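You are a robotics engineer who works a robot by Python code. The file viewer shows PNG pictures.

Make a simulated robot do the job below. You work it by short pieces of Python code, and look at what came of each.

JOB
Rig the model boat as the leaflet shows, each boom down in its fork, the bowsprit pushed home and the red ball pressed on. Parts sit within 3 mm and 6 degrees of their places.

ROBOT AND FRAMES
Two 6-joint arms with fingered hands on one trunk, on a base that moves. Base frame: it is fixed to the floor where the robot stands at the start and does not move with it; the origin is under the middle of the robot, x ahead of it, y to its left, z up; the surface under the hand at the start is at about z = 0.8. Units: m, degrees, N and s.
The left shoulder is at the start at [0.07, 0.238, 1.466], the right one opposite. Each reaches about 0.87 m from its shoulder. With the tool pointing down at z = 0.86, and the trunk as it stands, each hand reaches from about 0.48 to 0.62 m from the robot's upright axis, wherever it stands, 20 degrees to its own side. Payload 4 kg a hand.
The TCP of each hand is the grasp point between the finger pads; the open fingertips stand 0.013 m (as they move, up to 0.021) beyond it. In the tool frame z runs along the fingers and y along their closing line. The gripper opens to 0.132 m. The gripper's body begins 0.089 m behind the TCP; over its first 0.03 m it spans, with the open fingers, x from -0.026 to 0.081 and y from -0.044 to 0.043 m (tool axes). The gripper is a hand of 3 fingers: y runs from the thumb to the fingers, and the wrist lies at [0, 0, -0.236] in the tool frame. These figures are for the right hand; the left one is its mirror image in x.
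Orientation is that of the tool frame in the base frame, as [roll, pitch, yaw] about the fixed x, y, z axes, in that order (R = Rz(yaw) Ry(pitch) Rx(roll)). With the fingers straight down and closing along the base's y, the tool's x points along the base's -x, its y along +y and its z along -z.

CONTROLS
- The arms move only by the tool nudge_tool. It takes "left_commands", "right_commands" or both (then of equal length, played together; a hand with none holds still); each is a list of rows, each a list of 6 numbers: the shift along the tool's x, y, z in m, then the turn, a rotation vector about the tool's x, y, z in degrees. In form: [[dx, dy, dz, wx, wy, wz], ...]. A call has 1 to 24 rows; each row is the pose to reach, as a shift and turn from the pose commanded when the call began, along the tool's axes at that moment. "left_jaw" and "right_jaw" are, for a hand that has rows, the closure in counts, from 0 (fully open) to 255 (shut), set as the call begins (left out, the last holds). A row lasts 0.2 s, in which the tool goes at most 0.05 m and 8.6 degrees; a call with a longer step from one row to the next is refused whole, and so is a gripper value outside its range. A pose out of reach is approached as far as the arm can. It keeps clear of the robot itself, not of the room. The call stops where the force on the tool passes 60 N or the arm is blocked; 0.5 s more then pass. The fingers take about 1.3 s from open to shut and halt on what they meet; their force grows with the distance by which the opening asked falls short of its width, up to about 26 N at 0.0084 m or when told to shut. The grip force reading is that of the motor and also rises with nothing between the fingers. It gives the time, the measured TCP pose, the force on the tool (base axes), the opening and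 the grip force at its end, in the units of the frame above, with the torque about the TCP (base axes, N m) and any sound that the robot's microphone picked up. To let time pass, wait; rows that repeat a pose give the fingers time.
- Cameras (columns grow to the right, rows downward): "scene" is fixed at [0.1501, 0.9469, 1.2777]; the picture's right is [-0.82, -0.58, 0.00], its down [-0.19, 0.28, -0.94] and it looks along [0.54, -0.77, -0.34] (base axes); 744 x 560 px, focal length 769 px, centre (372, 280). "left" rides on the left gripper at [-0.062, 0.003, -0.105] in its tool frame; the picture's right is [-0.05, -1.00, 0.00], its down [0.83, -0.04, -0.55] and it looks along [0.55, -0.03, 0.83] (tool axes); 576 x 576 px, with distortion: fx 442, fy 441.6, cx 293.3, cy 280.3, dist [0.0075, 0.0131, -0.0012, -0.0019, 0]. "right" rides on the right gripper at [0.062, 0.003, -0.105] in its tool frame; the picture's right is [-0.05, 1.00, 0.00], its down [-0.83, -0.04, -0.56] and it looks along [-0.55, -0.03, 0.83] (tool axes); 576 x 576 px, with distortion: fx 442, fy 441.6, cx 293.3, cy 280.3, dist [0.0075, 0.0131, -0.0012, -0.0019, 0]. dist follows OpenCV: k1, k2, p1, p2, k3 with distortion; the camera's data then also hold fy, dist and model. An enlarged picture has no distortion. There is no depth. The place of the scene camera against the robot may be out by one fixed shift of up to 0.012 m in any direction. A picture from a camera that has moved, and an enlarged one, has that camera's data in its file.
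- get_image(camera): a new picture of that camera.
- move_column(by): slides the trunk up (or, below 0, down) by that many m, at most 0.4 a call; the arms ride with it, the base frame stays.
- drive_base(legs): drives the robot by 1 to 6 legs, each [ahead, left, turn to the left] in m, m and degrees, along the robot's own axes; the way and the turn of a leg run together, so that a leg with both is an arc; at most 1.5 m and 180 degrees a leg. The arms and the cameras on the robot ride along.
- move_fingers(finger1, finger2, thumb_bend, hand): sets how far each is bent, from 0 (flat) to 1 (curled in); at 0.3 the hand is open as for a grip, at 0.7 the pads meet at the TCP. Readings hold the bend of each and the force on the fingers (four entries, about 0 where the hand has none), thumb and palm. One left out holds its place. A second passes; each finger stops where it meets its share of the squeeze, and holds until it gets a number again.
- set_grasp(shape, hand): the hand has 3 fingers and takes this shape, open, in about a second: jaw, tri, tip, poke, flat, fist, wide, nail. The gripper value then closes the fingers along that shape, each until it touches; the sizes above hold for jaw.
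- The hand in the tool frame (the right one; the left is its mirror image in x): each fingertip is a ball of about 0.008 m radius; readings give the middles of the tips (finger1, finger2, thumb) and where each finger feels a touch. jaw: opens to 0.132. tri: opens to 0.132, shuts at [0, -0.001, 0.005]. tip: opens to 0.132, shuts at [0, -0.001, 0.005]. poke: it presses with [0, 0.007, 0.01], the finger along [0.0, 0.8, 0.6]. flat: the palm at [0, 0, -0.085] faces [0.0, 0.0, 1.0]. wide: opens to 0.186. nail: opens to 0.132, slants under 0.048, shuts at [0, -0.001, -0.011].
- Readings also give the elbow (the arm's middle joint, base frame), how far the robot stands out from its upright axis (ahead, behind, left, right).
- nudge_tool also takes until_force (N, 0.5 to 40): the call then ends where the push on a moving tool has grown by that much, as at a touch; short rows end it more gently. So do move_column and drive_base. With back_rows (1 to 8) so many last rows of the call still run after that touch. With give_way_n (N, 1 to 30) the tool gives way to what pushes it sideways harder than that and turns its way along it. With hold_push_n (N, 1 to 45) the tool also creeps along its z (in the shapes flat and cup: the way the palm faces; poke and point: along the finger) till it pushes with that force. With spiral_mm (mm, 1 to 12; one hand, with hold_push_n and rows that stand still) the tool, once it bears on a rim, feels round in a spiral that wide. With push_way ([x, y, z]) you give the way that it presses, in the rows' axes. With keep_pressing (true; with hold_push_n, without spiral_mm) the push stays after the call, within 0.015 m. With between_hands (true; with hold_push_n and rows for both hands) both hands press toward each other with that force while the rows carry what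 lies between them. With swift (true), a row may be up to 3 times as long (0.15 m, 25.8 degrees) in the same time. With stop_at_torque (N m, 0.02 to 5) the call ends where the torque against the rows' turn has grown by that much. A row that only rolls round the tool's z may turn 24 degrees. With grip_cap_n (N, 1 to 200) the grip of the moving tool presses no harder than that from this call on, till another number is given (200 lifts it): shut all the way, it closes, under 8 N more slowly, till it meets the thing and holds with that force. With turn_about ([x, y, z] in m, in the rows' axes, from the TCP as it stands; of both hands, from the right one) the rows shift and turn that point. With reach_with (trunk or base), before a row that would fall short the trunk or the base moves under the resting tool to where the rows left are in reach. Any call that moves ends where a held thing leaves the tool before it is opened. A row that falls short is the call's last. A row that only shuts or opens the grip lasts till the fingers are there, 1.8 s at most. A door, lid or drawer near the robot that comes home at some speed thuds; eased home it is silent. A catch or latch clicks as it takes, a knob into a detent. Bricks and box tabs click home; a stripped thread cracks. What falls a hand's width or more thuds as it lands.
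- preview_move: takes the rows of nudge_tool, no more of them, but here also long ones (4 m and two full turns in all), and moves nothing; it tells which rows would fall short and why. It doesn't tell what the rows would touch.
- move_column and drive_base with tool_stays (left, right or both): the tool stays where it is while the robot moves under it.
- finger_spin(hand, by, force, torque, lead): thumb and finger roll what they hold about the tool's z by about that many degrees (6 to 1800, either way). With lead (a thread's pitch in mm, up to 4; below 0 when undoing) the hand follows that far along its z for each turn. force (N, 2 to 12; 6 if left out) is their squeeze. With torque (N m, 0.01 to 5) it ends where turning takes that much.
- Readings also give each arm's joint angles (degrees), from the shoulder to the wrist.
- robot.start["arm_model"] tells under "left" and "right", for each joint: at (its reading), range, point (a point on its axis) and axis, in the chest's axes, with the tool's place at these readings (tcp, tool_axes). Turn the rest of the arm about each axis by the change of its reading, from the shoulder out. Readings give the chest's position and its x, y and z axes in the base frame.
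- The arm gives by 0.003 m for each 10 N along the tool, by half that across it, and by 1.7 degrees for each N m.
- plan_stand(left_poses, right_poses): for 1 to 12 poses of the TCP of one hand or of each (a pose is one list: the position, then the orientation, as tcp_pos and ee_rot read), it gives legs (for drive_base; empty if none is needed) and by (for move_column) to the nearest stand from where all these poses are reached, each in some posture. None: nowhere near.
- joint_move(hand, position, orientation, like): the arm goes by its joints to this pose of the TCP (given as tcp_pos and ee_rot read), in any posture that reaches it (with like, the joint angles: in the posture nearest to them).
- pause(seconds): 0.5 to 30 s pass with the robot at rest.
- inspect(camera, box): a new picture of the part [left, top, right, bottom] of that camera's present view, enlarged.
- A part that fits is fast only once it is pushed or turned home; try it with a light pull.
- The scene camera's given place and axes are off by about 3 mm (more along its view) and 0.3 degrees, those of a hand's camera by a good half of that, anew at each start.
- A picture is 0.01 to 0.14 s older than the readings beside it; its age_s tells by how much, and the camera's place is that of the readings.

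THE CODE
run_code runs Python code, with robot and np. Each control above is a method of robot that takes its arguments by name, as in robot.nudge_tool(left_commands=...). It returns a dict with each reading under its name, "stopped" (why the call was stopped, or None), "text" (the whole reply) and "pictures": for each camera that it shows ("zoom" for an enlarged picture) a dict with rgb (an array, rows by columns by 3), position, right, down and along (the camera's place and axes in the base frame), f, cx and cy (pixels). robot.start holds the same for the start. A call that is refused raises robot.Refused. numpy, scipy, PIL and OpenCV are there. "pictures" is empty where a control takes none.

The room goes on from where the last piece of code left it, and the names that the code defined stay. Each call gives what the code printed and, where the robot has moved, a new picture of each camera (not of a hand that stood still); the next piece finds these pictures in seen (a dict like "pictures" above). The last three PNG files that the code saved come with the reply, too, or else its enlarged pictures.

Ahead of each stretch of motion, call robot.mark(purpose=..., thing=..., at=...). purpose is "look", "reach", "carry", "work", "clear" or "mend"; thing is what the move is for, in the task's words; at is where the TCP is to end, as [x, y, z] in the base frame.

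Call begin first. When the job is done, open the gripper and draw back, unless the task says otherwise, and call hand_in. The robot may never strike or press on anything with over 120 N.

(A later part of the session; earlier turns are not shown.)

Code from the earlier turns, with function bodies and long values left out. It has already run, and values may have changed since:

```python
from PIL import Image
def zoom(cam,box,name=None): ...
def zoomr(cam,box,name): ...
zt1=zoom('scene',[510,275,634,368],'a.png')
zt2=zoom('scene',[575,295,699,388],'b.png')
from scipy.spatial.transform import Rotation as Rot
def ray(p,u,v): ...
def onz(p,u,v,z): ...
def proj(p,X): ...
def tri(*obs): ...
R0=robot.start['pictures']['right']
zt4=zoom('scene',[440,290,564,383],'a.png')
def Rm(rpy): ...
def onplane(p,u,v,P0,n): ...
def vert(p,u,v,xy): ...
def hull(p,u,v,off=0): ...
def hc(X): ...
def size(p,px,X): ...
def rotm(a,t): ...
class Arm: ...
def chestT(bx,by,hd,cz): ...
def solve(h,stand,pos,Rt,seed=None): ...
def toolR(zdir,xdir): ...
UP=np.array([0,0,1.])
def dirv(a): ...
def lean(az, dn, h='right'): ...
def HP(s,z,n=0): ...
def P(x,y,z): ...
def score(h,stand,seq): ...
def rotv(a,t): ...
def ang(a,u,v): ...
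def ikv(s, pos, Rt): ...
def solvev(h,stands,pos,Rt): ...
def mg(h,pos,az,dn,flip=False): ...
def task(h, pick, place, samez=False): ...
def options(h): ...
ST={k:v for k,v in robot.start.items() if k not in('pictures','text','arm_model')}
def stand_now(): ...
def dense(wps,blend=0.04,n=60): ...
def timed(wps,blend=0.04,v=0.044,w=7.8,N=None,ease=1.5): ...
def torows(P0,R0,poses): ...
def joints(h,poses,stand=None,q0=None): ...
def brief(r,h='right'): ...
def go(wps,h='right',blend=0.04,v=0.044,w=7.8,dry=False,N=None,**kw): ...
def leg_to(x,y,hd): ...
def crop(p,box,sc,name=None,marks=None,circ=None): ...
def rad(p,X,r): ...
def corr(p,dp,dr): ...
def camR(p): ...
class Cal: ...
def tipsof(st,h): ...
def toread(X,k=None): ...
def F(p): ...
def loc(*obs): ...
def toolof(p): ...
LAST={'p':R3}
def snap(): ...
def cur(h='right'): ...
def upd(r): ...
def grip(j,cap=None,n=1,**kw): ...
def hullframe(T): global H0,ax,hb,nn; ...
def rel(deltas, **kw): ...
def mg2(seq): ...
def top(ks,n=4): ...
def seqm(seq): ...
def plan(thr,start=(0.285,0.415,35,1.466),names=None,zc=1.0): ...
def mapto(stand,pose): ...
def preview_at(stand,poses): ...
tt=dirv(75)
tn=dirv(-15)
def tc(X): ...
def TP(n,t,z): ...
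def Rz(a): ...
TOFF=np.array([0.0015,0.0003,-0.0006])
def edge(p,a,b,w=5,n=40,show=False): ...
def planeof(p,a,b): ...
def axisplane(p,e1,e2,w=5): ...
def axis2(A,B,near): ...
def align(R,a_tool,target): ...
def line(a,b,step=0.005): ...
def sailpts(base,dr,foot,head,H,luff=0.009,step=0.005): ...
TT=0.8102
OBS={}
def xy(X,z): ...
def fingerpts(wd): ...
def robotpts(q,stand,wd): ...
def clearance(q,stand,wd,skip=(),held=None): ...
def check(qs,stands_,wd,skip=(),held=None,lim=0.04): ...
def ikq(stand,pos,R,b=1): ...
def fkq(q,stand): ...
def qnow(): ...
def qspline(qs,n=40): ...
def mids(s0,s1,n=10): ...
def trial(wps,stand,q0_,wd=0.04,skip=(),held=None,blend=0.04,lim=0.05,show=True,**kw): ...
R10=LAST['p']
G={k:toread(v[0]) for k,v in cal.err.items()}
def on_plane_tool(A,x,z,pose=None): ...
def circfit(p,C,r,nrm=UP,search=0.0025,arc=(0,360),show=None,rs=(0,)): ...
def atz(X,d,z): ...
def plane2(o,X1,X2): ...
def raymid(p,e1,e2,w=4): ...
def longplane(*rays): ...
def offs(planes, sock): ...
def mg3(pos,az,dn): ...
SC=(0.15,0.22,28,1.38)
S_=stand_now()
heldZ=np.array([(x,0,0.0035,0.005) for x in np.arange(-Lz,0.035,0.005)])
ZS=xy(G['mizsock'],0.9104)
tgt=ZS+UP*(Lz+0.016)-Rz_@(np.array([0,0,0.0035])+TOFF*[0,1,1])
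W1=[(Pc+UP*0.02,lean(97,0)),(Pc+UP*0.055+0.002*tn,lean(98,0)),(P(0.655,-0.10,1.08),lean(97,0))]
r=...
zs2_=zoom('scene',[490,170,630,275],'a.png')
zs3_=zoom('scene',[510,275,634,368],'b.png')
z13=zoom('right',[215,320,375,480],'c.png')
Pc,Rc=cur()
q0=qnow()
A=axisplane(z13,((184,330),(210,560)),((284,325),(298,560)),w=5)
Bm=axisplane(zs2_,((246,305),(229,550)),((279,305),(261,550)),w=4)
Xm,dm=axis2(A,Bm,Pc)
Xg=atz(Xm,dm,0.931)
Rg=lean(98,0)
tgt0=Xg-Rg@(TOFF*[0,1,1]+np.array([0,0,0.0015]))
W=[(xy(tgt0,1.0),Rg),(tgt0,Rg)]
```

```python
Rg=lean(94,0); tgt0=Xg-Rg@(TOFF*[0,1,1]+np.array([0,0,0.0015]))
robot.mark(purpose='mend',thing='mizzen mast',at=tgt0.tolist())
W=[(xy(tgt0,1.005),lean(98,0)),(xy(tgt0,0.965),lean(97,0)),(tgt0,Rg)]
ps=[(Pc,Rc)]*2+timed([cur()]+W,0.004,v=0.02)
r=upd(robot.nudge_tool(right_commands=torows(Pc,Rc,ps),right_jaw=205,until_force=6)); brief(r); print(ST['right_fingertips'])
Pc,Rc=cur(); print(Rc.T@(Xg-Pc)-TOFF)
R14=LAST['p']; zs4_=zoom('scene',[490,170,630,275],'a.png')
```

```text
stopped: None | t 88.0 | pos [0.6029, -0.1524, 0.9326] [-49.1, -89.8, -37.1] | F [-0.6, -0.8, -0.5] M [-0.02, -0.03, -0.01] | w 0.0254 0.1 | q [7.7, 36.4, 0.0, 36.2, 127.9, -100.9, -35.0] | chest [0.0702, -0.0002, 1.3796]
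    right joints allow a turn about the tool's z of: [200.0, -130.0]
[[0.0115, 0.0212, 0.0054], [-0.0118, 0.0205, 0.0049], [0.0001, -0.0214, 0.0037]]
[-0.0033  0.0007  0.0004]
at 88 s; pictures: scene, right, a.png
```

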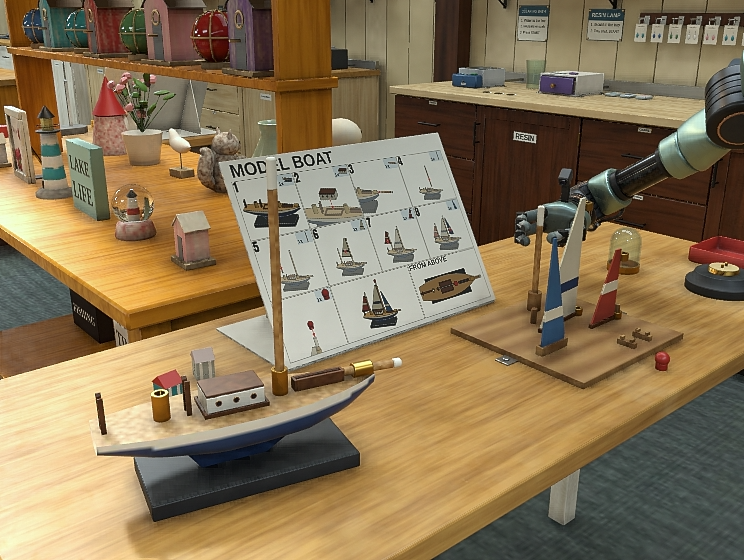

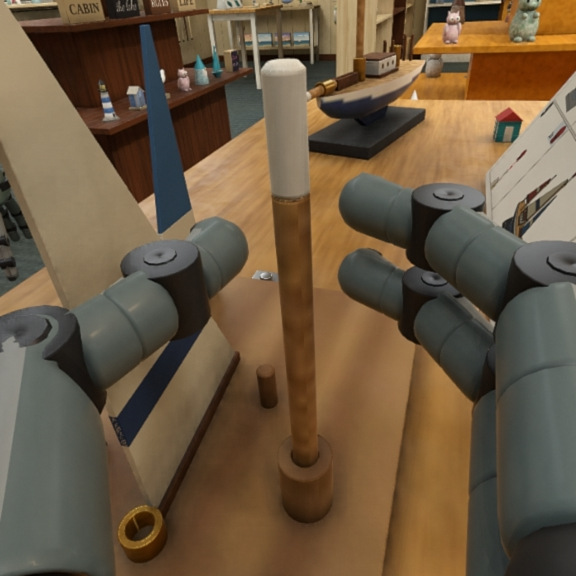

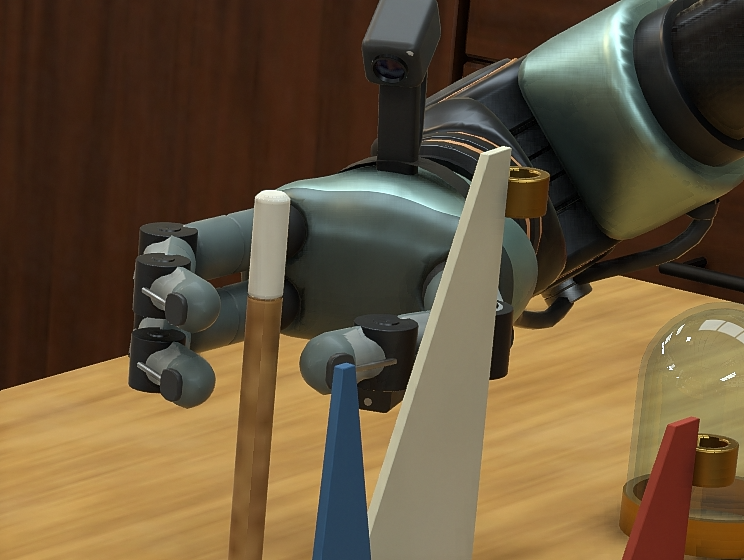

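```python
r=grip(255,15)
R15=LAST['p']
r=rel([UP*0.0003,UP*0.002,UP*0.007,UP*0.015],until_force=5); print(ST['right_finger forces'],ST['right_fingertips'])
R16=LAST['p']; zs5_=zoom('scene',[490,170,630,275],'a.png')
```

```text
stopped: None | t 89.3 | pos [0.603, -0.1523, 0.9326] [-101.4, -89.9, 15.3] | F [-0.6, 0.8, -0.4] M [0.0, -0.01, -0.02] | w 0.0059 15.1 | q [7.7, 36.5, 0.0, 36.3, 127.9, -100.9, -35.0] | chest [0.0703, -0.0001, 1.3796]
    right joints allow a turn about the tool's z of: [200.0, -130.0]
   fingers [4.2, 4.4, 0.0, 0.0, 8.9, 0.0] [[0.0127, 0.0105, 0.0045], [-0.0125, 0.0104, 0.0045], [0.0005, -0.0115, 0.0045]] [0.69, 0.69, 0.68]
stopped: None | t 90.6 | pos [0.6034, -0.1526, 0.9484] [-141.8, -89.9, 55.7] | F [-0.4, 0.2, 0.0] M [0.02, 0.01, 0.04] | w 0.0053 15.0 | q [3.6, 38.2, 0.0, 43.9, 131.3, -97.9, -31.8] | chest [0.0702, -0.0003, 1.3796]
    right joints allow a turn about the tool's z of: [200.0, -140.0]
   moved (hull axes) [ 1.0408 -0.2571 13.2586]
[5.8, 6.4, 0.0, 0.1, 12.1, 0.0] [[0.0127, 0.0105, 0.0045], [-0.0115, 0.0084, 0.0039], [0.0001, -0.0099, 0.0039]]
at 91 s; pictures: scene, right, a.png
```

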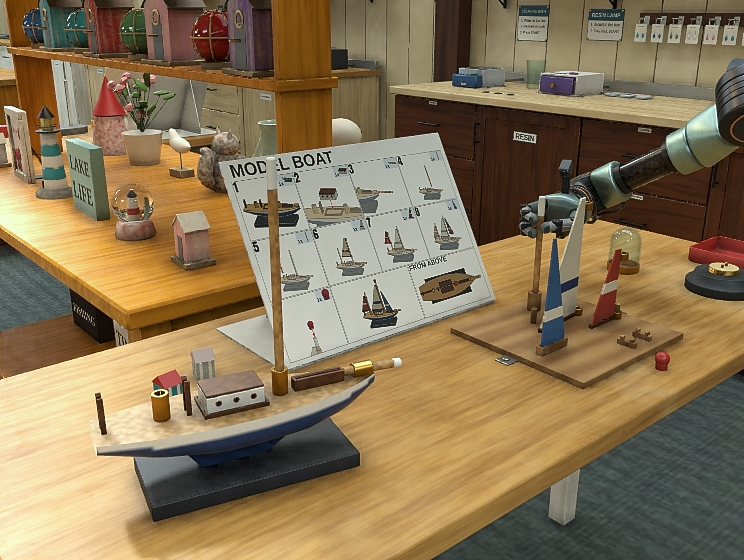

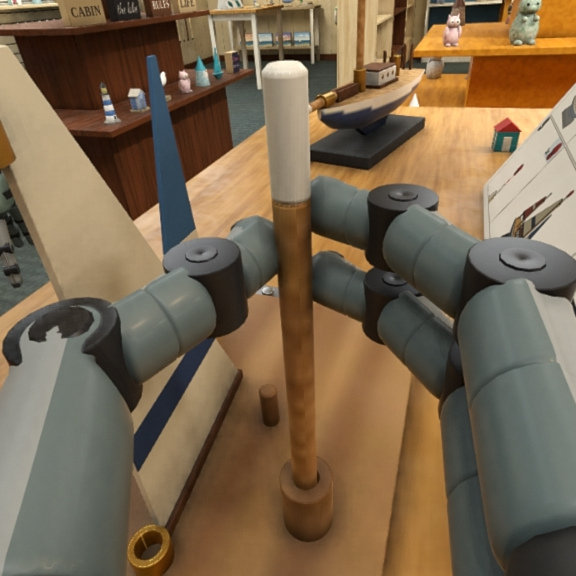

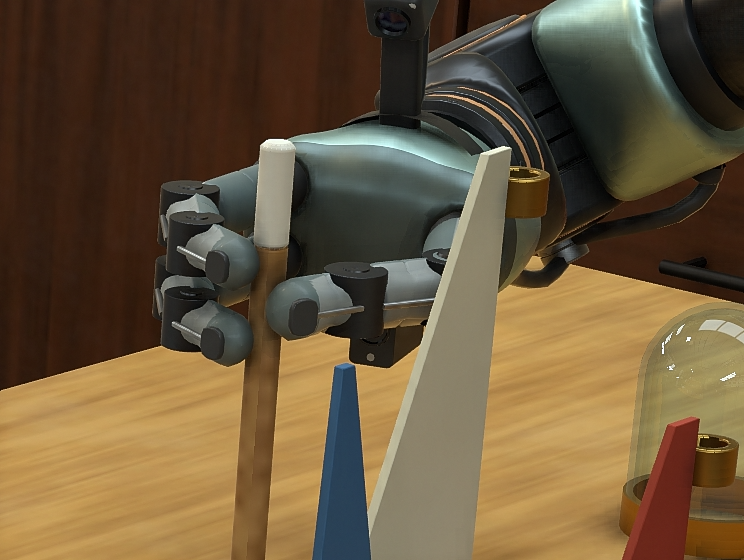

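```python
Pc,Rc=cur(); q0=qnow(); Lz=0.9328-TT
heldZ=np.array([(x,0,0.002,0.005) for x in np.arange(-Lz,0.05,0.005)])
Rz_=lean(102,0); tgt=ZS+UP*(Lz+0.016)-Rz_@(np.array([0,0,0.002])+TOFF*[0,1,1])
robot.mark(purpose='carry',thing='mizzen mast',at=(tgt-UP*0.044).tolist())
W1=[(Pc+UP*0.03,Rc),(Pc+UP*0.06+0.012*tn,lean(96,0)),(P(0.655,-0.10,1.08),lean(97,0))]
ps=[(Pc+UP*0.004,Rc),(Pc+UP*0.013,Rc)]+timed(W1,0.012,v=0.026)
ps=[(Pc+UP*0.004,Rc),(Pc+UP*0.012,Rc),(Pc+UP*0.023,Rc)]+timed([(Pc+UP*0.027,Rc)]+W1[1:],0.012,v=0.026,ease=1.0)
J=joints('right',ps); check(J[2:],S_,0.008,('miz',),heldZ); print([(p[0]-Pc).round(3) for p in ps])
r=upd(robot.nudge_tool(right_commands=torows(Pc,Rc,ps))); brief(r); print(ST['right_finger forces'],ST['right_fingertips'])
```

```text
clearance mm: {'holders': (-4, 0), 'whiterings': (17, 0), 'white': (22, 0), 'table': (40, 0)}
[array([0.   , 0.   , 0.004]), array([0.   , 0.   , 0.012]), array([0.   , 0.   , 0.023]), array([ 0.004, -0.001,  0.038]), array([ 0.011, -0.001,  0.059]), array([0.02 , 0.009, 0.076]), array([0.029, 0.021, 0.093]), array([0.038, 0.034, 0.109]), array([0.047, 0.046, 0.126]), array([0.051, 0.052, 0.134])]
stopped: stopped in row 6 (right hand): the held thing left the tool; the commanded pose is now the measured one | t 92.1 | pos [0.606, -0.1551, 0.9804] [-120.3, -89.8, 34.6] | F [0.2, 0.1, -0.6] M [0.01, 0.0, 0.01] | w 0.0002 15.1 | q [-1.6, 42.2, 0.0, 54.5, 136.8, -93.8, -26.9] | chest [0.0702, -0.0002, 1.3796]
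    right joints allow a turn about the tool's z of: [200.0, -140.0] / heard: thud / stopped in row 6 (right hand): the held thing left the tool; the commanded pose is now the measured one
[0.1, 0.0, 0.1, 0.1, 0.1, 0.0] [[0.0121, 0.0046, 0.0056], [-0.0122, 0.0053, 0.0042], [-0.0001, -0.0059, 0.0033]]
at 92 s; pictures: scene, right
```

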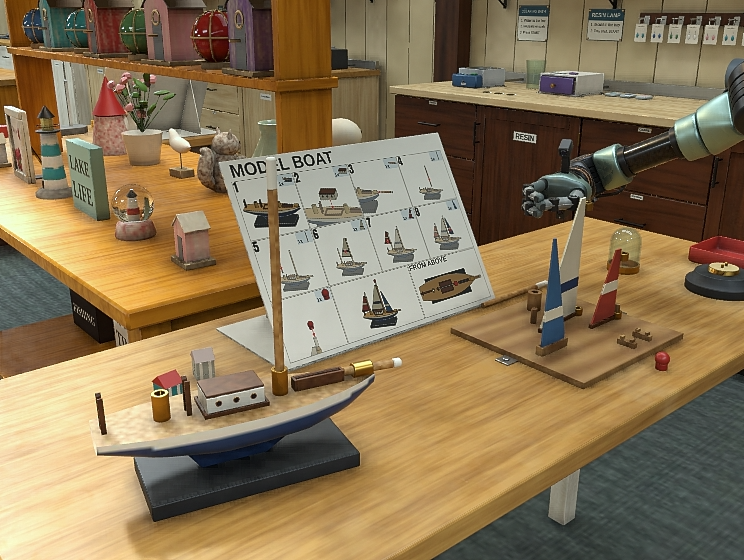

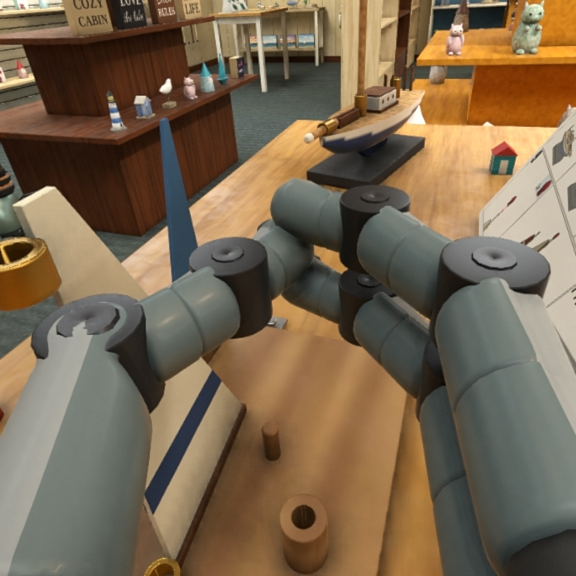

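```python
R17=LAST['p']
zf1=zoom('scene',[460,255,584,348],'a.png')
zf2_=zoom('scene',[440,170,720,380],'b.png')
im=Image.new('RGB',(1152,576)); im.paste(Image.fromarray(R15['rgb']),(0,0)); im.paste(Image.fromarray(R16['rgb']),(576,0)); im.save('c.png')
```

```text
at 92 s; pictures: a.png, b.png, c.png
```

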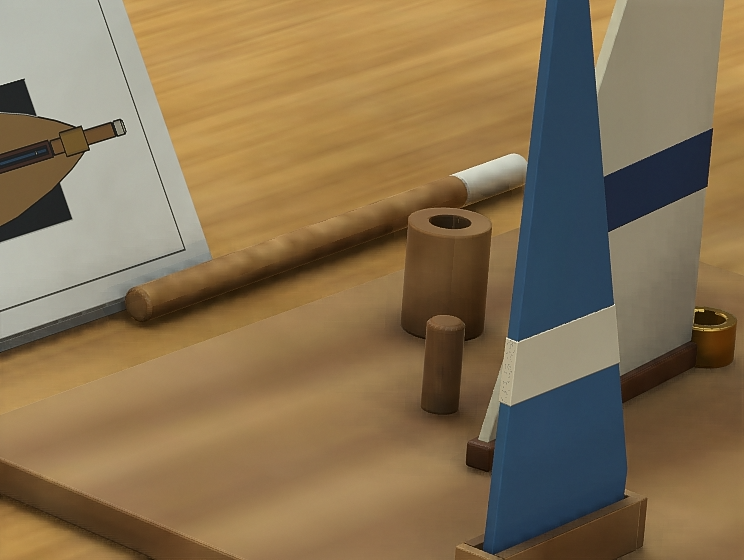

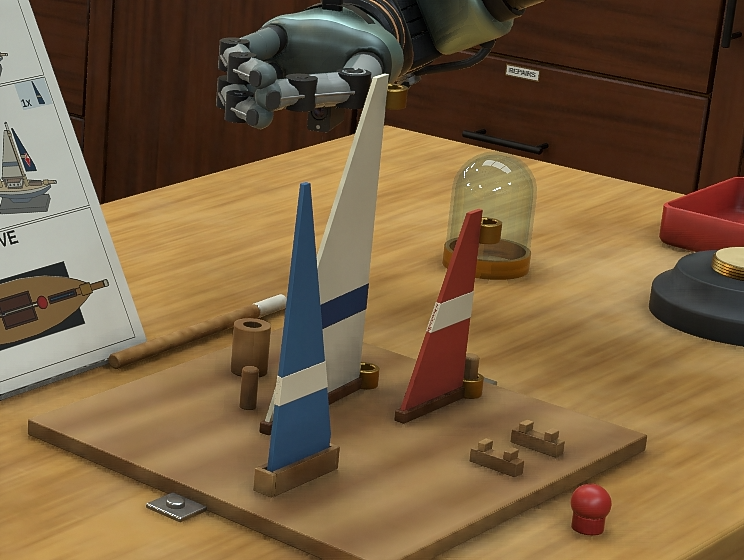

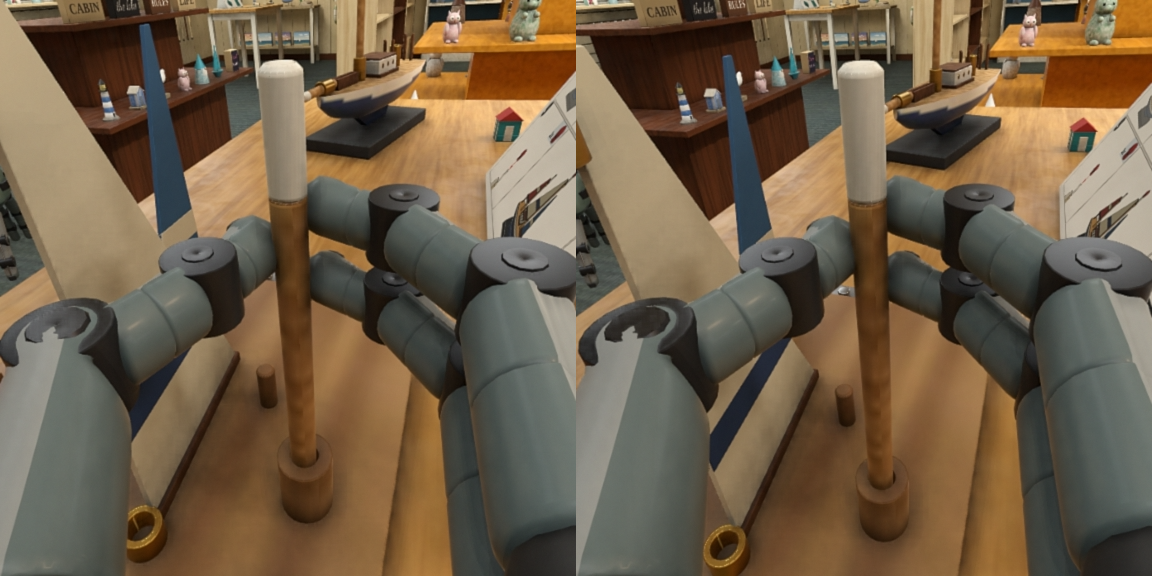

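```python
print('table z',vert(F(zt2),649,267,onz(F(zt2),650,232,TT)),vert(F(zt4),64,261,G['traycorner']))
TZ=0.8025
e0=onz(F(zf1),139,304,TZ+0.005); e1=onz(F(zf1),522,168,TZ+0.005); print(tc(e0),tc(e1),np.linalg.norm(e1-e0),e0,e1)
print('leaflet corner',tc(G['leaf']),'tray far corners',tc(G['traycorner']),tc(onz(F(R0),183,93,TT)))
print('white ring now',tc(onz(F(zf1),713,316,G['wringL'][2])),tc(G['wringL']))
md=(e1-e0)/np.linalg.norm(e1-e0); maz=np.degrees(np.arctan2(md[1],md[0]))%360; print(maz)
del OBS['miz']
gp=e0+md*0.095
for st in [S_,(*S_[:3],1.43),(*S_[:3],1.466),(*S_[:3],1.49)]:
    for z in (0.812,0.9):
        q,m=ikq(st,xy(gp,z),lean(maz,90)); print(np.round(st,2),z,q.round(0),round(m),{k:round(v*1000) for k,v in clearance(q,st,0.02).items() if v<0.06})
```

```text
table z [ 0.3811 -0.1907  0.8009] [ 0.6757 -0.0099  0.8004]
[0.6904 0.0548 0.8075] [ 0.693  -0.1143  0.8075] 0.1691026488045719 [ 0.681  -0.1258  0.8075] [ 0.6398 -0.2898  0.8075]
leaflet corner [0.6987 0.015  0.8063] tray far corners [0.6552 0.1653 0.8098] [ 0.6492 -0.0831  0.8102]
white ring now [ 0.564  -0.0272  0.8219] [ 0.5647 -0.0268  0.8219]
255.90490487433033
[ 0.07 -0.   25.8   1.38] 0.812 [   5.   30.   77.   31.  -84. -146.] 26 {'holders': 10, 'white': 53, 'whiterings': 50, 'leaflet': 39, 'table': -4}
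[ 0.07 -0.   25.8   1.38] 0.9 [   3.   39.   92.   39.  -95. -139.] 20 {'leaflet': 56}
[ 0.07 -0.   25.8   1.43] 0.812 [   8.   26.   66.   27.  -76. -151.] 21 {'holders': 10, 'white': 56, 'whiterings': 55, 'leaflet': 39, 'table': -4}
[ 0.07 -0.   25.8   1.43] 0.9 [   3.   34.   84.   34.  -89. -143.] 26 {'leaflet': 56}
[ 0.07 -0.   25.8   1.47] 0.812 [  11.   24.   55.   25.  -69. -154.] 18 {'holders': 10, 'leaflet': 39, 'table': -4}
[ 0.07 -0.   25.8   1.47] 0.9 [   5.   31.   78.   31.  -84. -146.] 26 {'leaflet': 56}
[ 0.07 -0.   25.8   1.49] 0.812 [  14.   22.   46.   24.  -64. -157.] 15 {'holders': 10, 'leaflet': 39, 'table': -4}
[ 0.07 -0.   25.8   1.49] 0.9 [   6.   29.   73.   29.  -81. -148.] 24 {'leaflet': 56}
at 92 s; pictures: none, as the robot has not moved
```

```python
TZ=0.8006
e0=onz(F(zf1),139,304,TZ+0.005); e1=onz(F(zf1),522,168,TZ+0.005); md=(e1-e0)/np.linalg.norm(e1-e0); maz=np.degrees(np.arctan2(md[1],md[0]))%360
print(tc(e0),tc(e1)); gp=e0+md*0.074; print(tc(gp))
Pc,Rc=cur(); q0=qnow()
qh,m=ikq(S_,xy(gp,0.90),lean(maz,90)); print(qh,m)
qv=ikq(S_,Pc+P(0.03,0,0.035),Rc)[0]
for Q in (qspline([q0,qh],24),qspline([q0,qv,qh],24)):
    check(Q,S_,0.0,lim=0.06); print(np.array([fkq(q,S_)[0] for q in Q[::3]]).round(3))
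```

```text
[0.6936 0.0511 0.8056] [ 0.6963 -0.1187  0.8056]
[ 0.6948 -0.0229  0.8056]
[   5.9332   35.466    90.7606   35.4813  -96.7338 -139.669 ] 18.266218075385552
  clearance mm: {'white': (-7, 10), 'whiterings': (13, 1), 'holders': (16, 16), 'leaflet': (46, 23), 'redrings': (50, 6), 'red': (51, 5), 'table': (57, 17)}
[[ 0.606 -0.153  0.98 ]
 [ 0.583 -0.134  0.955]
 [ 0.568 -0.126  0.931]
 [ 0.563 -0.128  0.908]
 [ 0.568 -0.137  0.89 ]
 [ 0.584 -0.152  0.878]
 [ 0.61  -0.17   0.876]
 [ 0.642 -0.189  0.886]]
  clearance mm: {'whiterings': (18, 0), 'white': (26, 0), 'leaflet': (46, 23), 'holders': (48, 21)}
[[ 0.606 -0.153  0.98 ]
 [ 0.638 -0.144  1.025]
 [ 0.636 -0.128  1.034]
 [ 0.627 -0.113  1.026]
 [ 0.616 -0.105  1.003]
 [ 0.608 -0.109  0.966]
 [ 0.613 -0.13   0.926]
 [ 0.638 -0.168  0.899]]
at 92 s; pictures: none, as the robot has not moved
```

```python
qh,m=ikq(S_,xy(gp,0.895),lean(maz,90))
Rmid=fkq((q0+qh)/2,S_)[1]
W=[(Pc+P(0.035,-0.002,0.025),Rc),(P(0.665,-0.16,0.985),Rmid),(xy(gp,0.895),lean(maz,90))]
ps,J=trial([cur()]+W,S_,q0,wd=0.0,blend=[0.02,0.08],lim=0.06)
check(J[-1:],S_,0.132,lim=0.06)
t=robot.preview_move(right_commands=torows(*cur(),ps[:24]))['text'].split('\n')[0]; print(t)
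```

```text
24 rows; min margin 2.0 max j2 43.0 max dq [7. 1. 5. 7. 5. 6.]
[[  -1.   43.   55.  137.  -94.  -26.   21.]
 [  20.   41.   39.  112. -109.  -46.    6.]
 [  28.   40.   44.   88. -113.  -75.    2.]
 [  26.   39.   57.   72. -112.  -95.    3.]
 [  18.   37.   74.   51. -108. -120.    7.]
 [   6.   35.   90.   35.  -96. -140.   19.]]
  clearance mm: {'whiterings': (28, 0), 'white': (37, 0), 'leaflet': (44, 23)}
  clearance mm: {'leaflet': (23, 0), 'holders': (37, 0), 'white': (42, 0), 'whiterings': (51, 0)}
every row is in reach
at 92 s; pictures: scene
```

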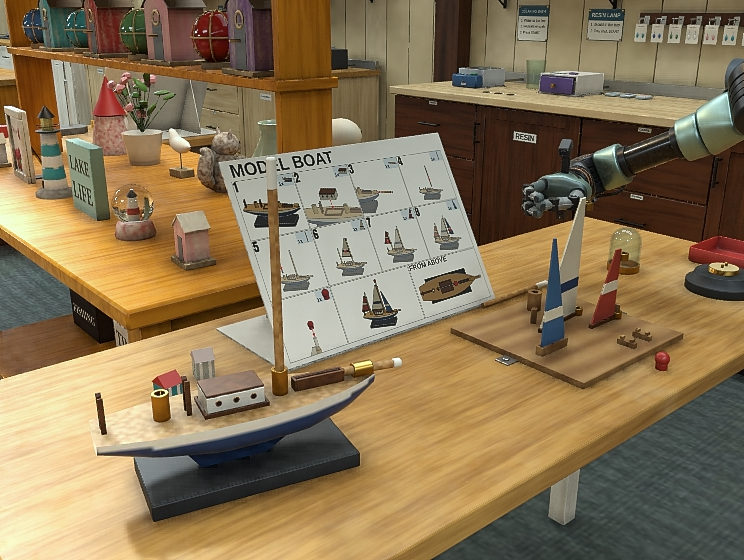

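```python
W=[(Pc+P(0.033,0.012,0.012),Rc),(P(0.655,-0.12,0.955),Rmid),(xy(gp,0.895),lean(maz,90))]
ps,J=trial([cur()]+W,S_,q0,wd=0.0,blend=[0.02,0.08],lim=0.06)
cl=min(min(clearance(q[:6],S_,0.0).values()) for q in J)
if J[:,-1].min()>5 and cl>0.022:
    robot.mark(purpose='mend',thing='mizzen mast',at=xy(gp,0.81).tolist())
    r=go(W,blend=[0.02,0.08])
    R18=LAST['p']; Pc,Rc=cur(); print(tc(Pc))
```

```text
24 rows; min margin 5.2 max j2 42.0 max dq [7. 1. 5. 7. 4. 6.]
[[  -0.   42.   54.  136.  -94.  -26.   21.]
 [  20.   38.   39.  110. -107.  -48.    8.]
 [  26.   36.   45.   86. -110.  -75.    5.]
 [  25.   35.   57.   69. -110.  -94.    5.]
 [  18.   34.   74.   49. -107. -120.    8.]
 [   6.   35.   90.   35.  -96. -140.   19.]]
  clearance mm: {'whiterings': (27, 0), 'white': (36, 0), 'leaflet': (44, 22)}
stopped: None | t 97.6 | pos [0.666, -0.2027, 0.8982] [-180.0, 0.1, -104.0] | F [0.2, -0.9, -0.3] M [0.0, 0.01, 0.03] | w 0.0002 15.1 | q [7.2, 35.3, 0.0, 89.0, 35.3, -96.3, -140.7] | chest [0.0702, 0.0001, 1.3796]
    right joints allow a turn about the tool's z of: [310.0, -30.0]
[ 0.6969 -0.0225  0.8979]
at 99 s; pictures: scene, right
```

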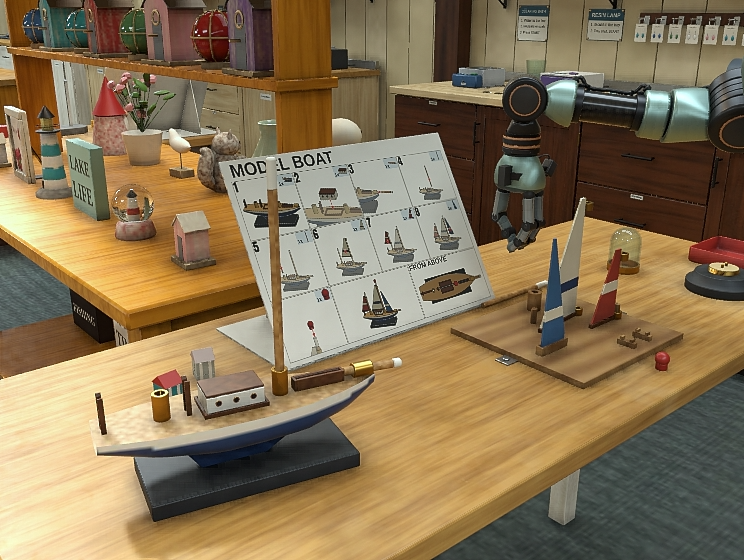

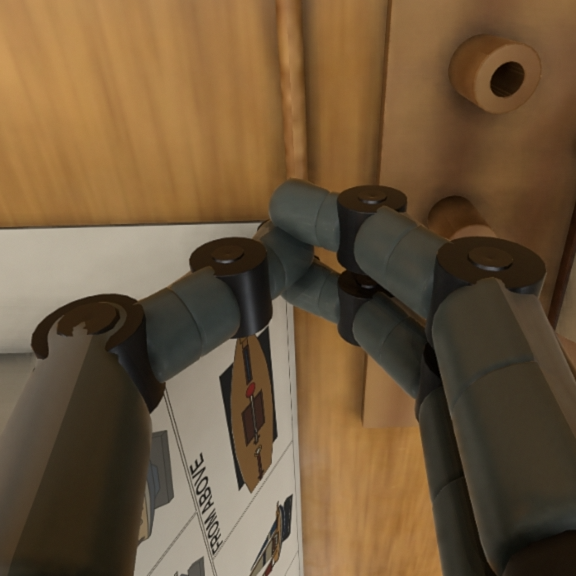

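```python
r=upd(robot.set_grasp(shape='nail',hand='right')); brief(r); print(ST['right_fingertips'])
R19=LAST['p']
z19=zoom('right',[180,0,500,320],'a.png')
zf3_=zoom('scene',[460,255,584,348],'b.png')
```

```text
stopped: None | t 101.5 | pos [0.6657, -0.2024, 0.8979] [179.9, 0.1, -104.1] | F [0.0, -1.2, -0.7] M [-0.04, -0.01, 0.04] | w 0.1316 0.1 | q [7.1, 35.2, 0.0, 89.0, 35.3, -96.3, -140.6] | chest [0.0704, 0.0002, 1.3796]
[[0.0121, 0.0672, 0.008], [-0.0117, 0.0692, 0.0064], [-0.0005, -0.0709, 0.0065]]
at 102 s; pictures: scene, right, a.png, b.png
```

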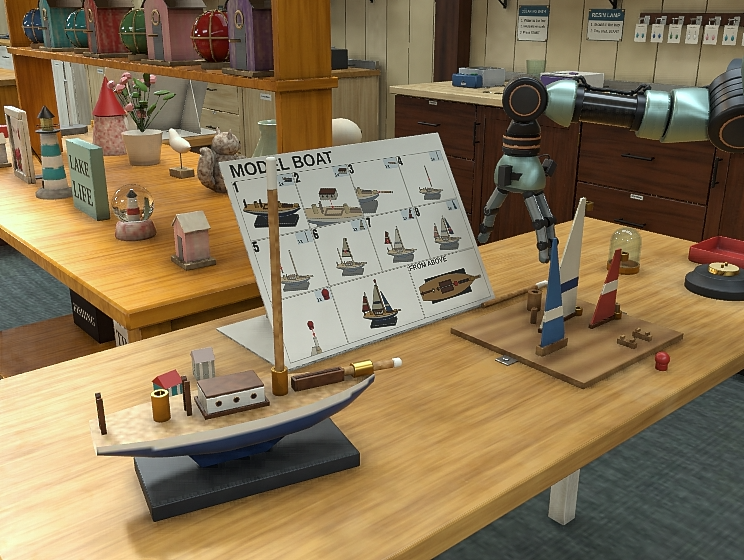

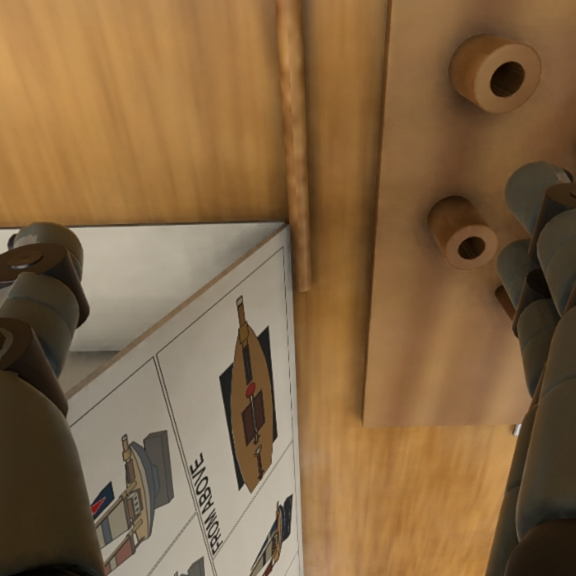

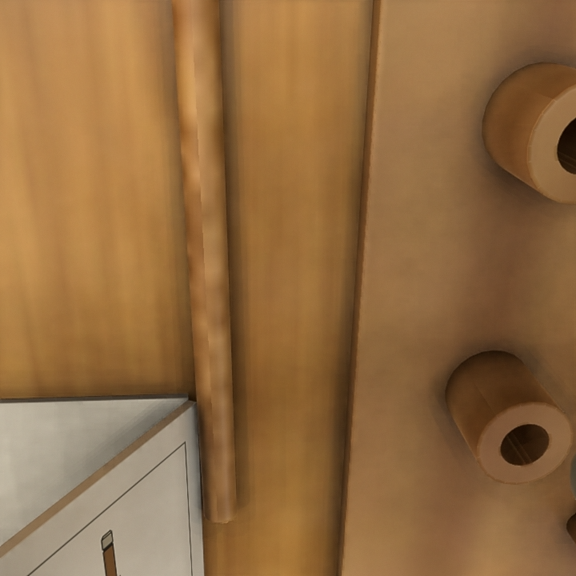

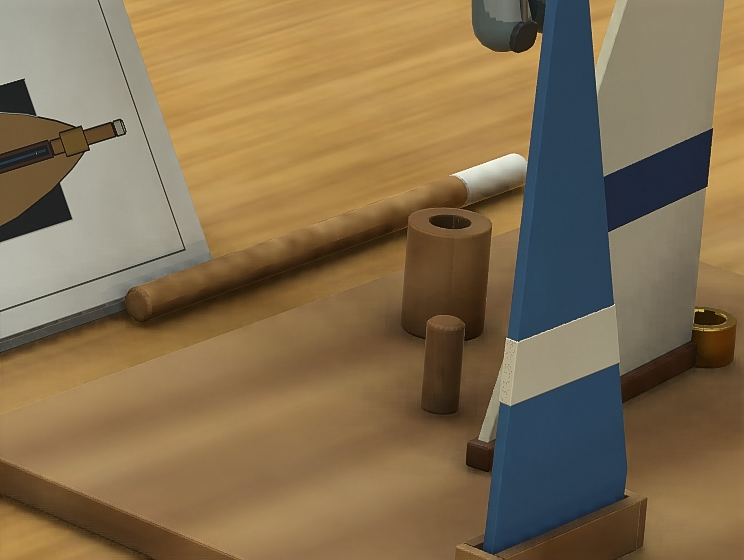

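```python
A=axisplane(z19,((173,10),(205,510)),((220,10),(235,510)),w=4)
B=axisplane(zf3_,((150,282),(440,180)),((160,317),(400,235)),w=4)
Xm,dm=axis2(A,B,gp); dm*=np.sign(dm@md); print(tc(Xm),tc(dm),tc(loc((zf3_,139,304),(z19,220,517))))
print('tray edge',tc(onz(F(z19),381,5,TT)),tc(onz(F(z19),344,560,TT)),'holders',tc(onz(F(z19),525,444,0.8413)),tc(onz(F(R19),507,78,0.8413)))
gp=xy(Xm+dm*((-0.021-Xm@tt)/(dm@tt)),0.8056); maz=np.degrees(np.arctan2(dm[1],dm[0]))%360; print(tc(gp),maz)
Rg=lean(maz,90)
r=go([(xy(gp-Rg@TOFF,0.858),Rg)],v=0.008,right_jaw=215); print(ST['right_fingertips'],ST['right_bend'])
Pc,Rc=cur(); print(tc(Pc+Rc@TOFF)); R20=LAST['p']
zn=zoom('scene',[470,205,594,298],'a.png')
```

```text
edge 0.6 (np.float64(-4.0), np.float64(3.75))
edge 0.73 (np.float64(1.25), np.float64(-1.75))
edge 0.6 (np.float64(-0.75), np.float64(0.5))
edge 0.63 (np.float64(4.0), np.float64(4.0))
[ 0.6952 -0.0229  0.8039] [ 0.0089 -1.     -0.0042] [0.6938 0.0518 0.806 ]
tray edge [ 0.6581 -0.0771  0.8102] [0.6569 0.0668 0.8102] holders [0.623  0.0099 0.8413] [ 0.6236 -0.0552  0.8413]
[ 0.6952 -0.021   0.8056] 255.51106310103324
stopped: None | t 103.4 | pos [0.6655, -0.2014, 0.8563] [-179.8, -0.3, -104.6] | F [-0.5, -0.1, 1.0] M [0.05, -0.03, 0.02] | w 0.0259 0.2 | q [7.3, 31.2, 0.0, 82.9, 30.6, -91.3, -143.2] | chest [0.0705, 0.0002, 1.3796]
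    right joints allow a turn about the tool's z of: [310.0, -20.0]
[[0.0123, 0.0199, -0.0119], [-0.0122, 0.0198, -0.0104], [-0.0007, -0.0281, -0.0117]] [0.68, 0.68, 0.42]
[ 0.6951 -0.0215  0.8566]
at 103 s; pictures: scene, right, a.png
```

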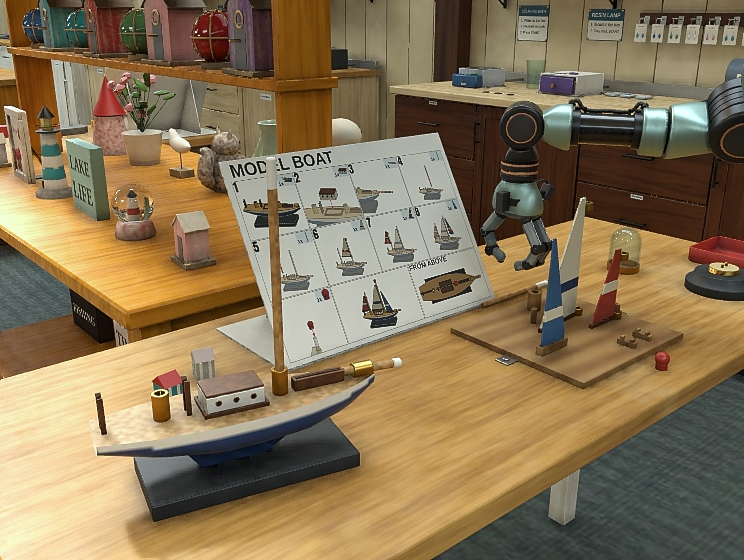

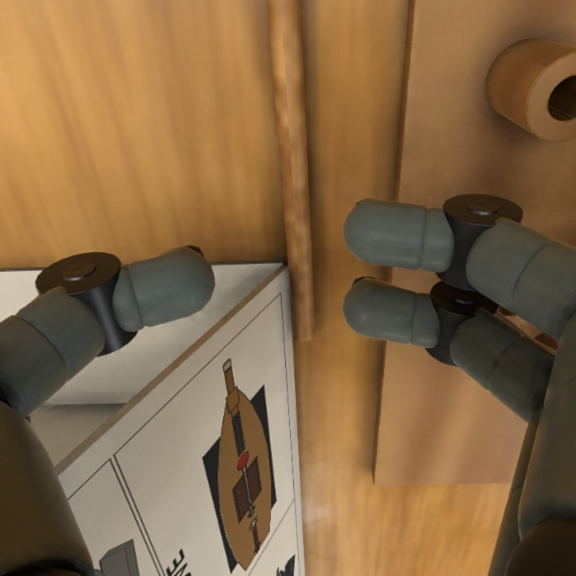

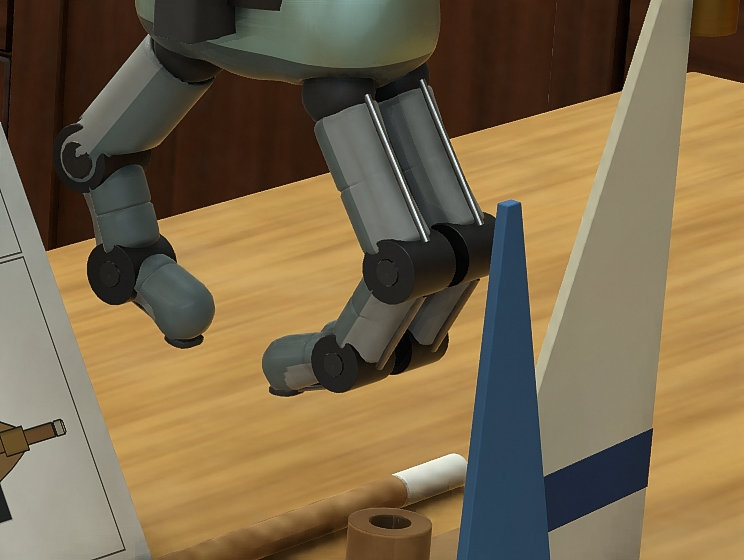

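```python
for n,uv,x in [('f2 k2',(333,363),-0.023),('f2 k1',(387,272),-0.023),('f2 tip',(289,362),-0.012),('f2 nail tip',(268,390),-0.012),('f2 nail low',(285,396),-0.012),('th k2',(109,273),-0.011),('th tip',(184,310),0),('th nail tip',(205,340),0),('th nail low',(185,348),0)]:
    X=onplane(F(zn),*uv,Pc+Rc@(TOFF+[x,0,0]),Rc[:,0]); print(n,(Rc.T@(X-Pc)-TOFF).round(4))
print('tray right edge',tc(onz(F(zt2),650,232,TT)),tc(onz(F(R10),378,570,TT)),tc(onz(F(R10),105,522,TT)))
```

```text
f2 k2 [-0.023   0.0427 -0.0189]
f2 k1 [-0.023   0.0582 -0.0483]
f2 tip [-0.012   0.0192 -0.0107]
f2 nail tip [-0.012   0.0126 -0.0008]
f2 nail low [-0.012   0.0186 -0.0006]
th k2 [-0.011  -0.0478 -0.0198]
th tip [-0.     -0.0288 -0.0112]
th nail tip [-0.     -0.0206 -0.0043]
th nail low [-0.     -0.0276 -0.0001]
tray right edge [ 0.4183 -0.0852  0.8102] [ 0.6554 -0.0856  0.8102] [ 0.5245 -0.0864  0.8102]
at 103 s; pictures: none, as the robot has not moved
```

```python
gp=TP(0.6950,-0.0225,TZ)
Rg=Rot.from_rotvec(np.radians(2)*dirv(maz)*(1 if (np.cross(dirv(maz),-tn))[2]>0 else -1)).as_matrix()@lean(maz,90); print('finger side up by',Rg[2,1])
tg=gp-Rg@(TOFF+np.array([0,-0.001,0]))
r=go([(tg+UP*0.014,Rg)],v=0.014,right_jaw=222); print(ST['right_fingertips'])
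Pc,Rc=cur(); print(tc(Pc+Rc@TOFF))
R21=LAST['p']; zn=zoom('scene',[470,240,594,333],'a.png')
```

```text
finger side up by 0.034899496702500976
stopped: None | t 104.8 | pos [0.6657, -0.2004, 0.815] [177.9, 0.3, -104.6] | F [0.6, -0.7, 0.5] M [0.02, -0.01, 0.02] | w 0.0176 0.1 | q [9.6, 28.4, 0.0, 73.3, 29.4, -86.3, -147.5] | chest [0.0697, 0.0003, 1.3801]
    right joints allow a turn about the tool's z of: [320.0, -20.0]
[[0.0114, 0.0169, -0.0111], [-0.0116, 0.016, -0.0109], [0.0007, -0.0182, -0.0123]]
[ 0.6942 -0.0218  0.8164]
at 105 s; pictures: scene, right, a.png
```

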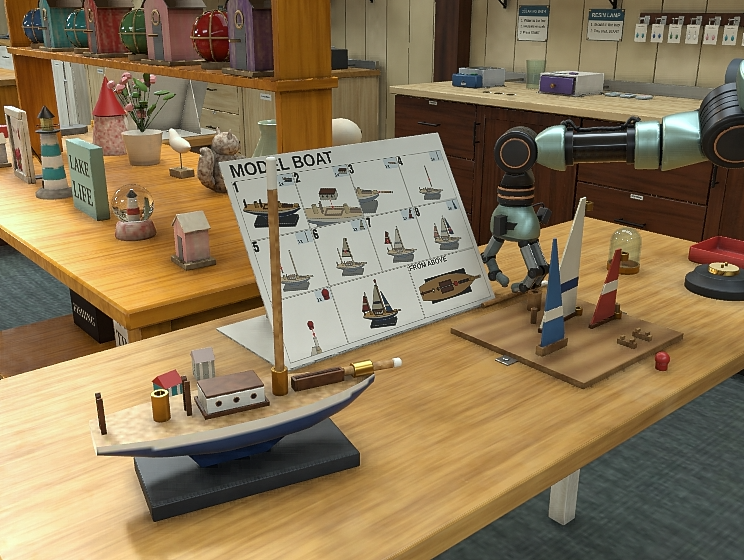

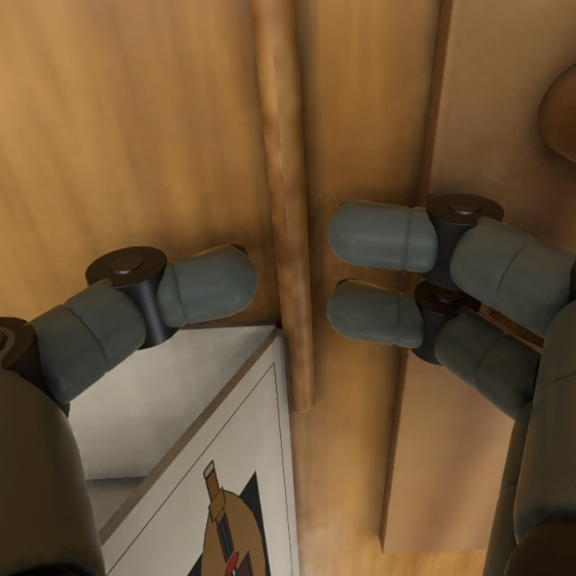

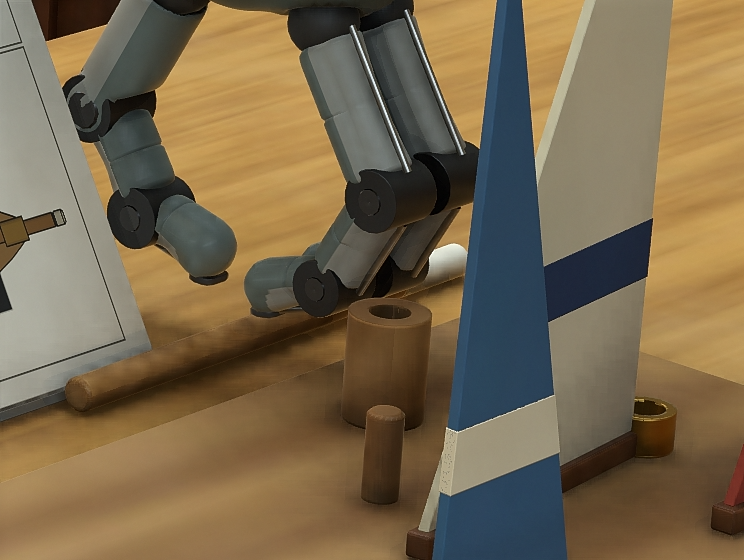

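```python
r=rel([-UP*z+0.0004*tn for z in (0.004,0.008,0.011,0.0135,0.0155,0.0175,0.019,0.0205)],until_force=3)
Pc,Rc=cur(); print(tc(Pc+Rc@TOFF),ST['right_finger forces'],ST['right_fingertips'],{k:v for k,v in ST.items() if 'touch' in k})
zn=zoom('scene',[470,245,594,338],'a.png')
```

```text
stopped: stopped in row 6 (right hand): the force on the tool changed by as much as was asked; the commanded pose now lies on the row's line, as far along as the tool got | t 106.5 | pos [0.6656, -0.2007, 0.8005] [177.9, 0.3, -104.6] | F [-0.7, 0.4, 0.5] M [-0.05, -0.01, -0.01] | w 0.0175 0.1 | q [10.3, 27.4, 0.0, 70.1, 28.4, -84.0, -148.8] | chest [0.0698, 0.0002, 1.3801]
    right joints allow a turn about the tool's z of: [320.0, -20.0] / stopped in row 6 (right hand): the force on the tool changed by as much as was asked; the commanded pose now lies on the row's line, as far along as the tool got
   moved (hull axes) [  0.9477   0.0715 -13.7771]
[ 0.694  -0.0227  0.8026] [0.0, 0.2, 0.1, 0.1, 0.1, 0.1] [[0.0114, 0.0169, -0.0111], [-0.0116, 0.016, -0.0109], [0.0007, -0.0182, -0.0123]] {'right_touch': [None, [-0.0105, 0.0382, -0.0086], None]}
at 107 s; pictures: scene, right, a.png
```

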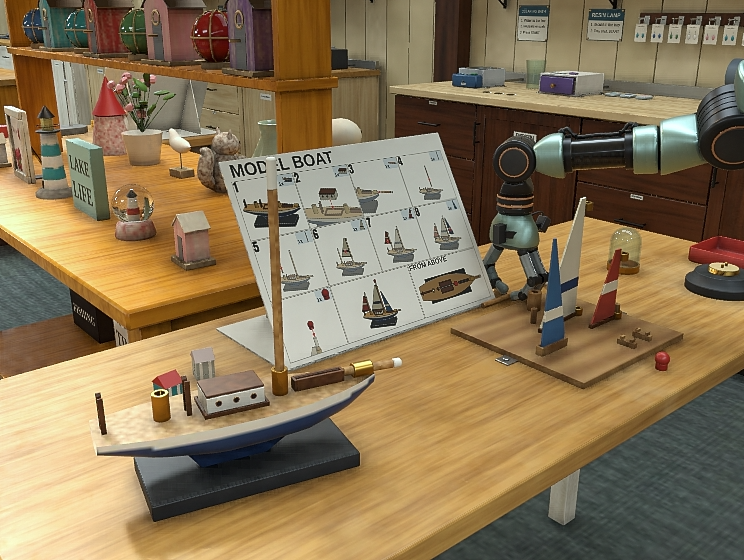

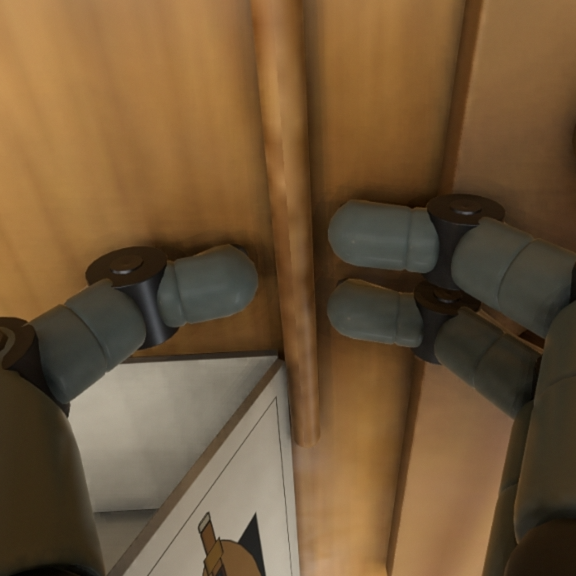

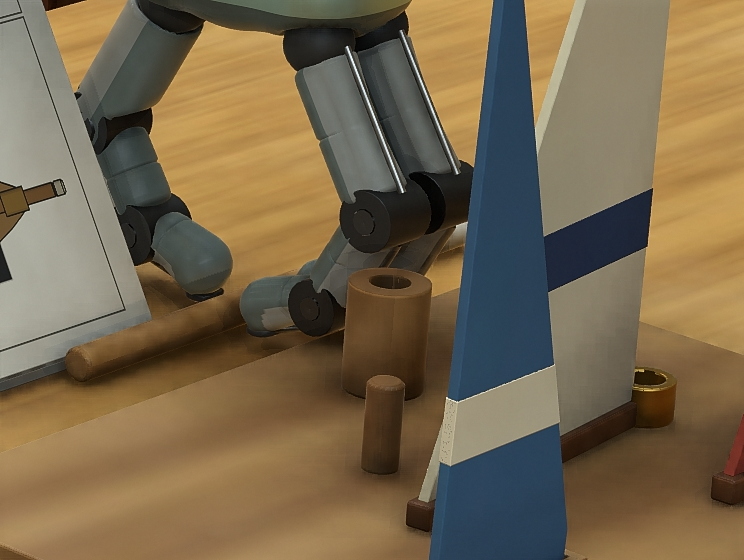

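```python
r=rel([0.001*tn,0.002*tn,0.002*tn],hold_push_n=3)
Pc,Rc=cur(); print(tc(Pc+Rc@TOFF),ST['right_finger forces'],ST['right_touch'])
r=grip(255,5,n=3,hold_push_n=3)
Pc,Rc=cur(); print(tc(Pc+Rc@TOFF),ST['right_touch'])
zn=zoom('scene',[470,245,594,338],'a.png')
```

```text
stopped: None | t 107.6 | pos [0.6675, -0.2014, 0.8006] [177.9, 0.3, -104.6] | F [-0.8, 0.2, 2.0] M [0.02, 0.1, -0.01] | w 0.0179 0.1 | q [10.6, 27.3, 0.0, 69.5, 28.4, -83.9, -149.0] | chest [0.0694, 0.0004, 1.3801]
    right joints allow a turn about the tool's z of: [320.0, -20.0]
   moved (hull axes) [-1.1658  1.8286 -1.1417]
[ 0.6961 -0.022   0.8014] [1.4, 0.6, 0.0, 0.0, 0.0, 0.1] [[0.012, 0.0383, -0.0079], [-0.0102, 0.039, -0.0081], None]
stopped: None | t 109.8 | pos [0.6672, -0.2008, 0.7989] [178.1, 0.4, -104.6] | F [-0.4, 0.2, 2.6] M [0.01, 0.01, 0.03] | w 0.0053 4.5 | q [10.6, 27.2, 0.0, 69.2, 28.3, -83.5, -149.2] | chest [0.0698, 0.0003, 1.3791]
    right joints allow a turn about the tool's z of: [320.0, -20.0]
   fingers [1.7, 3.3, 0.1, 0.0, 4.1, 0.0] [[0.0113, 0.0094, -0.0113], [-0.0128, 0.0101, -0.011], [0.0004, -0.0117, -0.0128]] [0.74, 0.74, 0.89]
[ 0.6966 -0.0223  0.7988] [[0.0097, 0.0036, -0.0078], [-0.0113, 0.004, -0.007], [0.0019, -0.0053, -0.007]]
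at 110 s; pictures: scene, right, a.png
```

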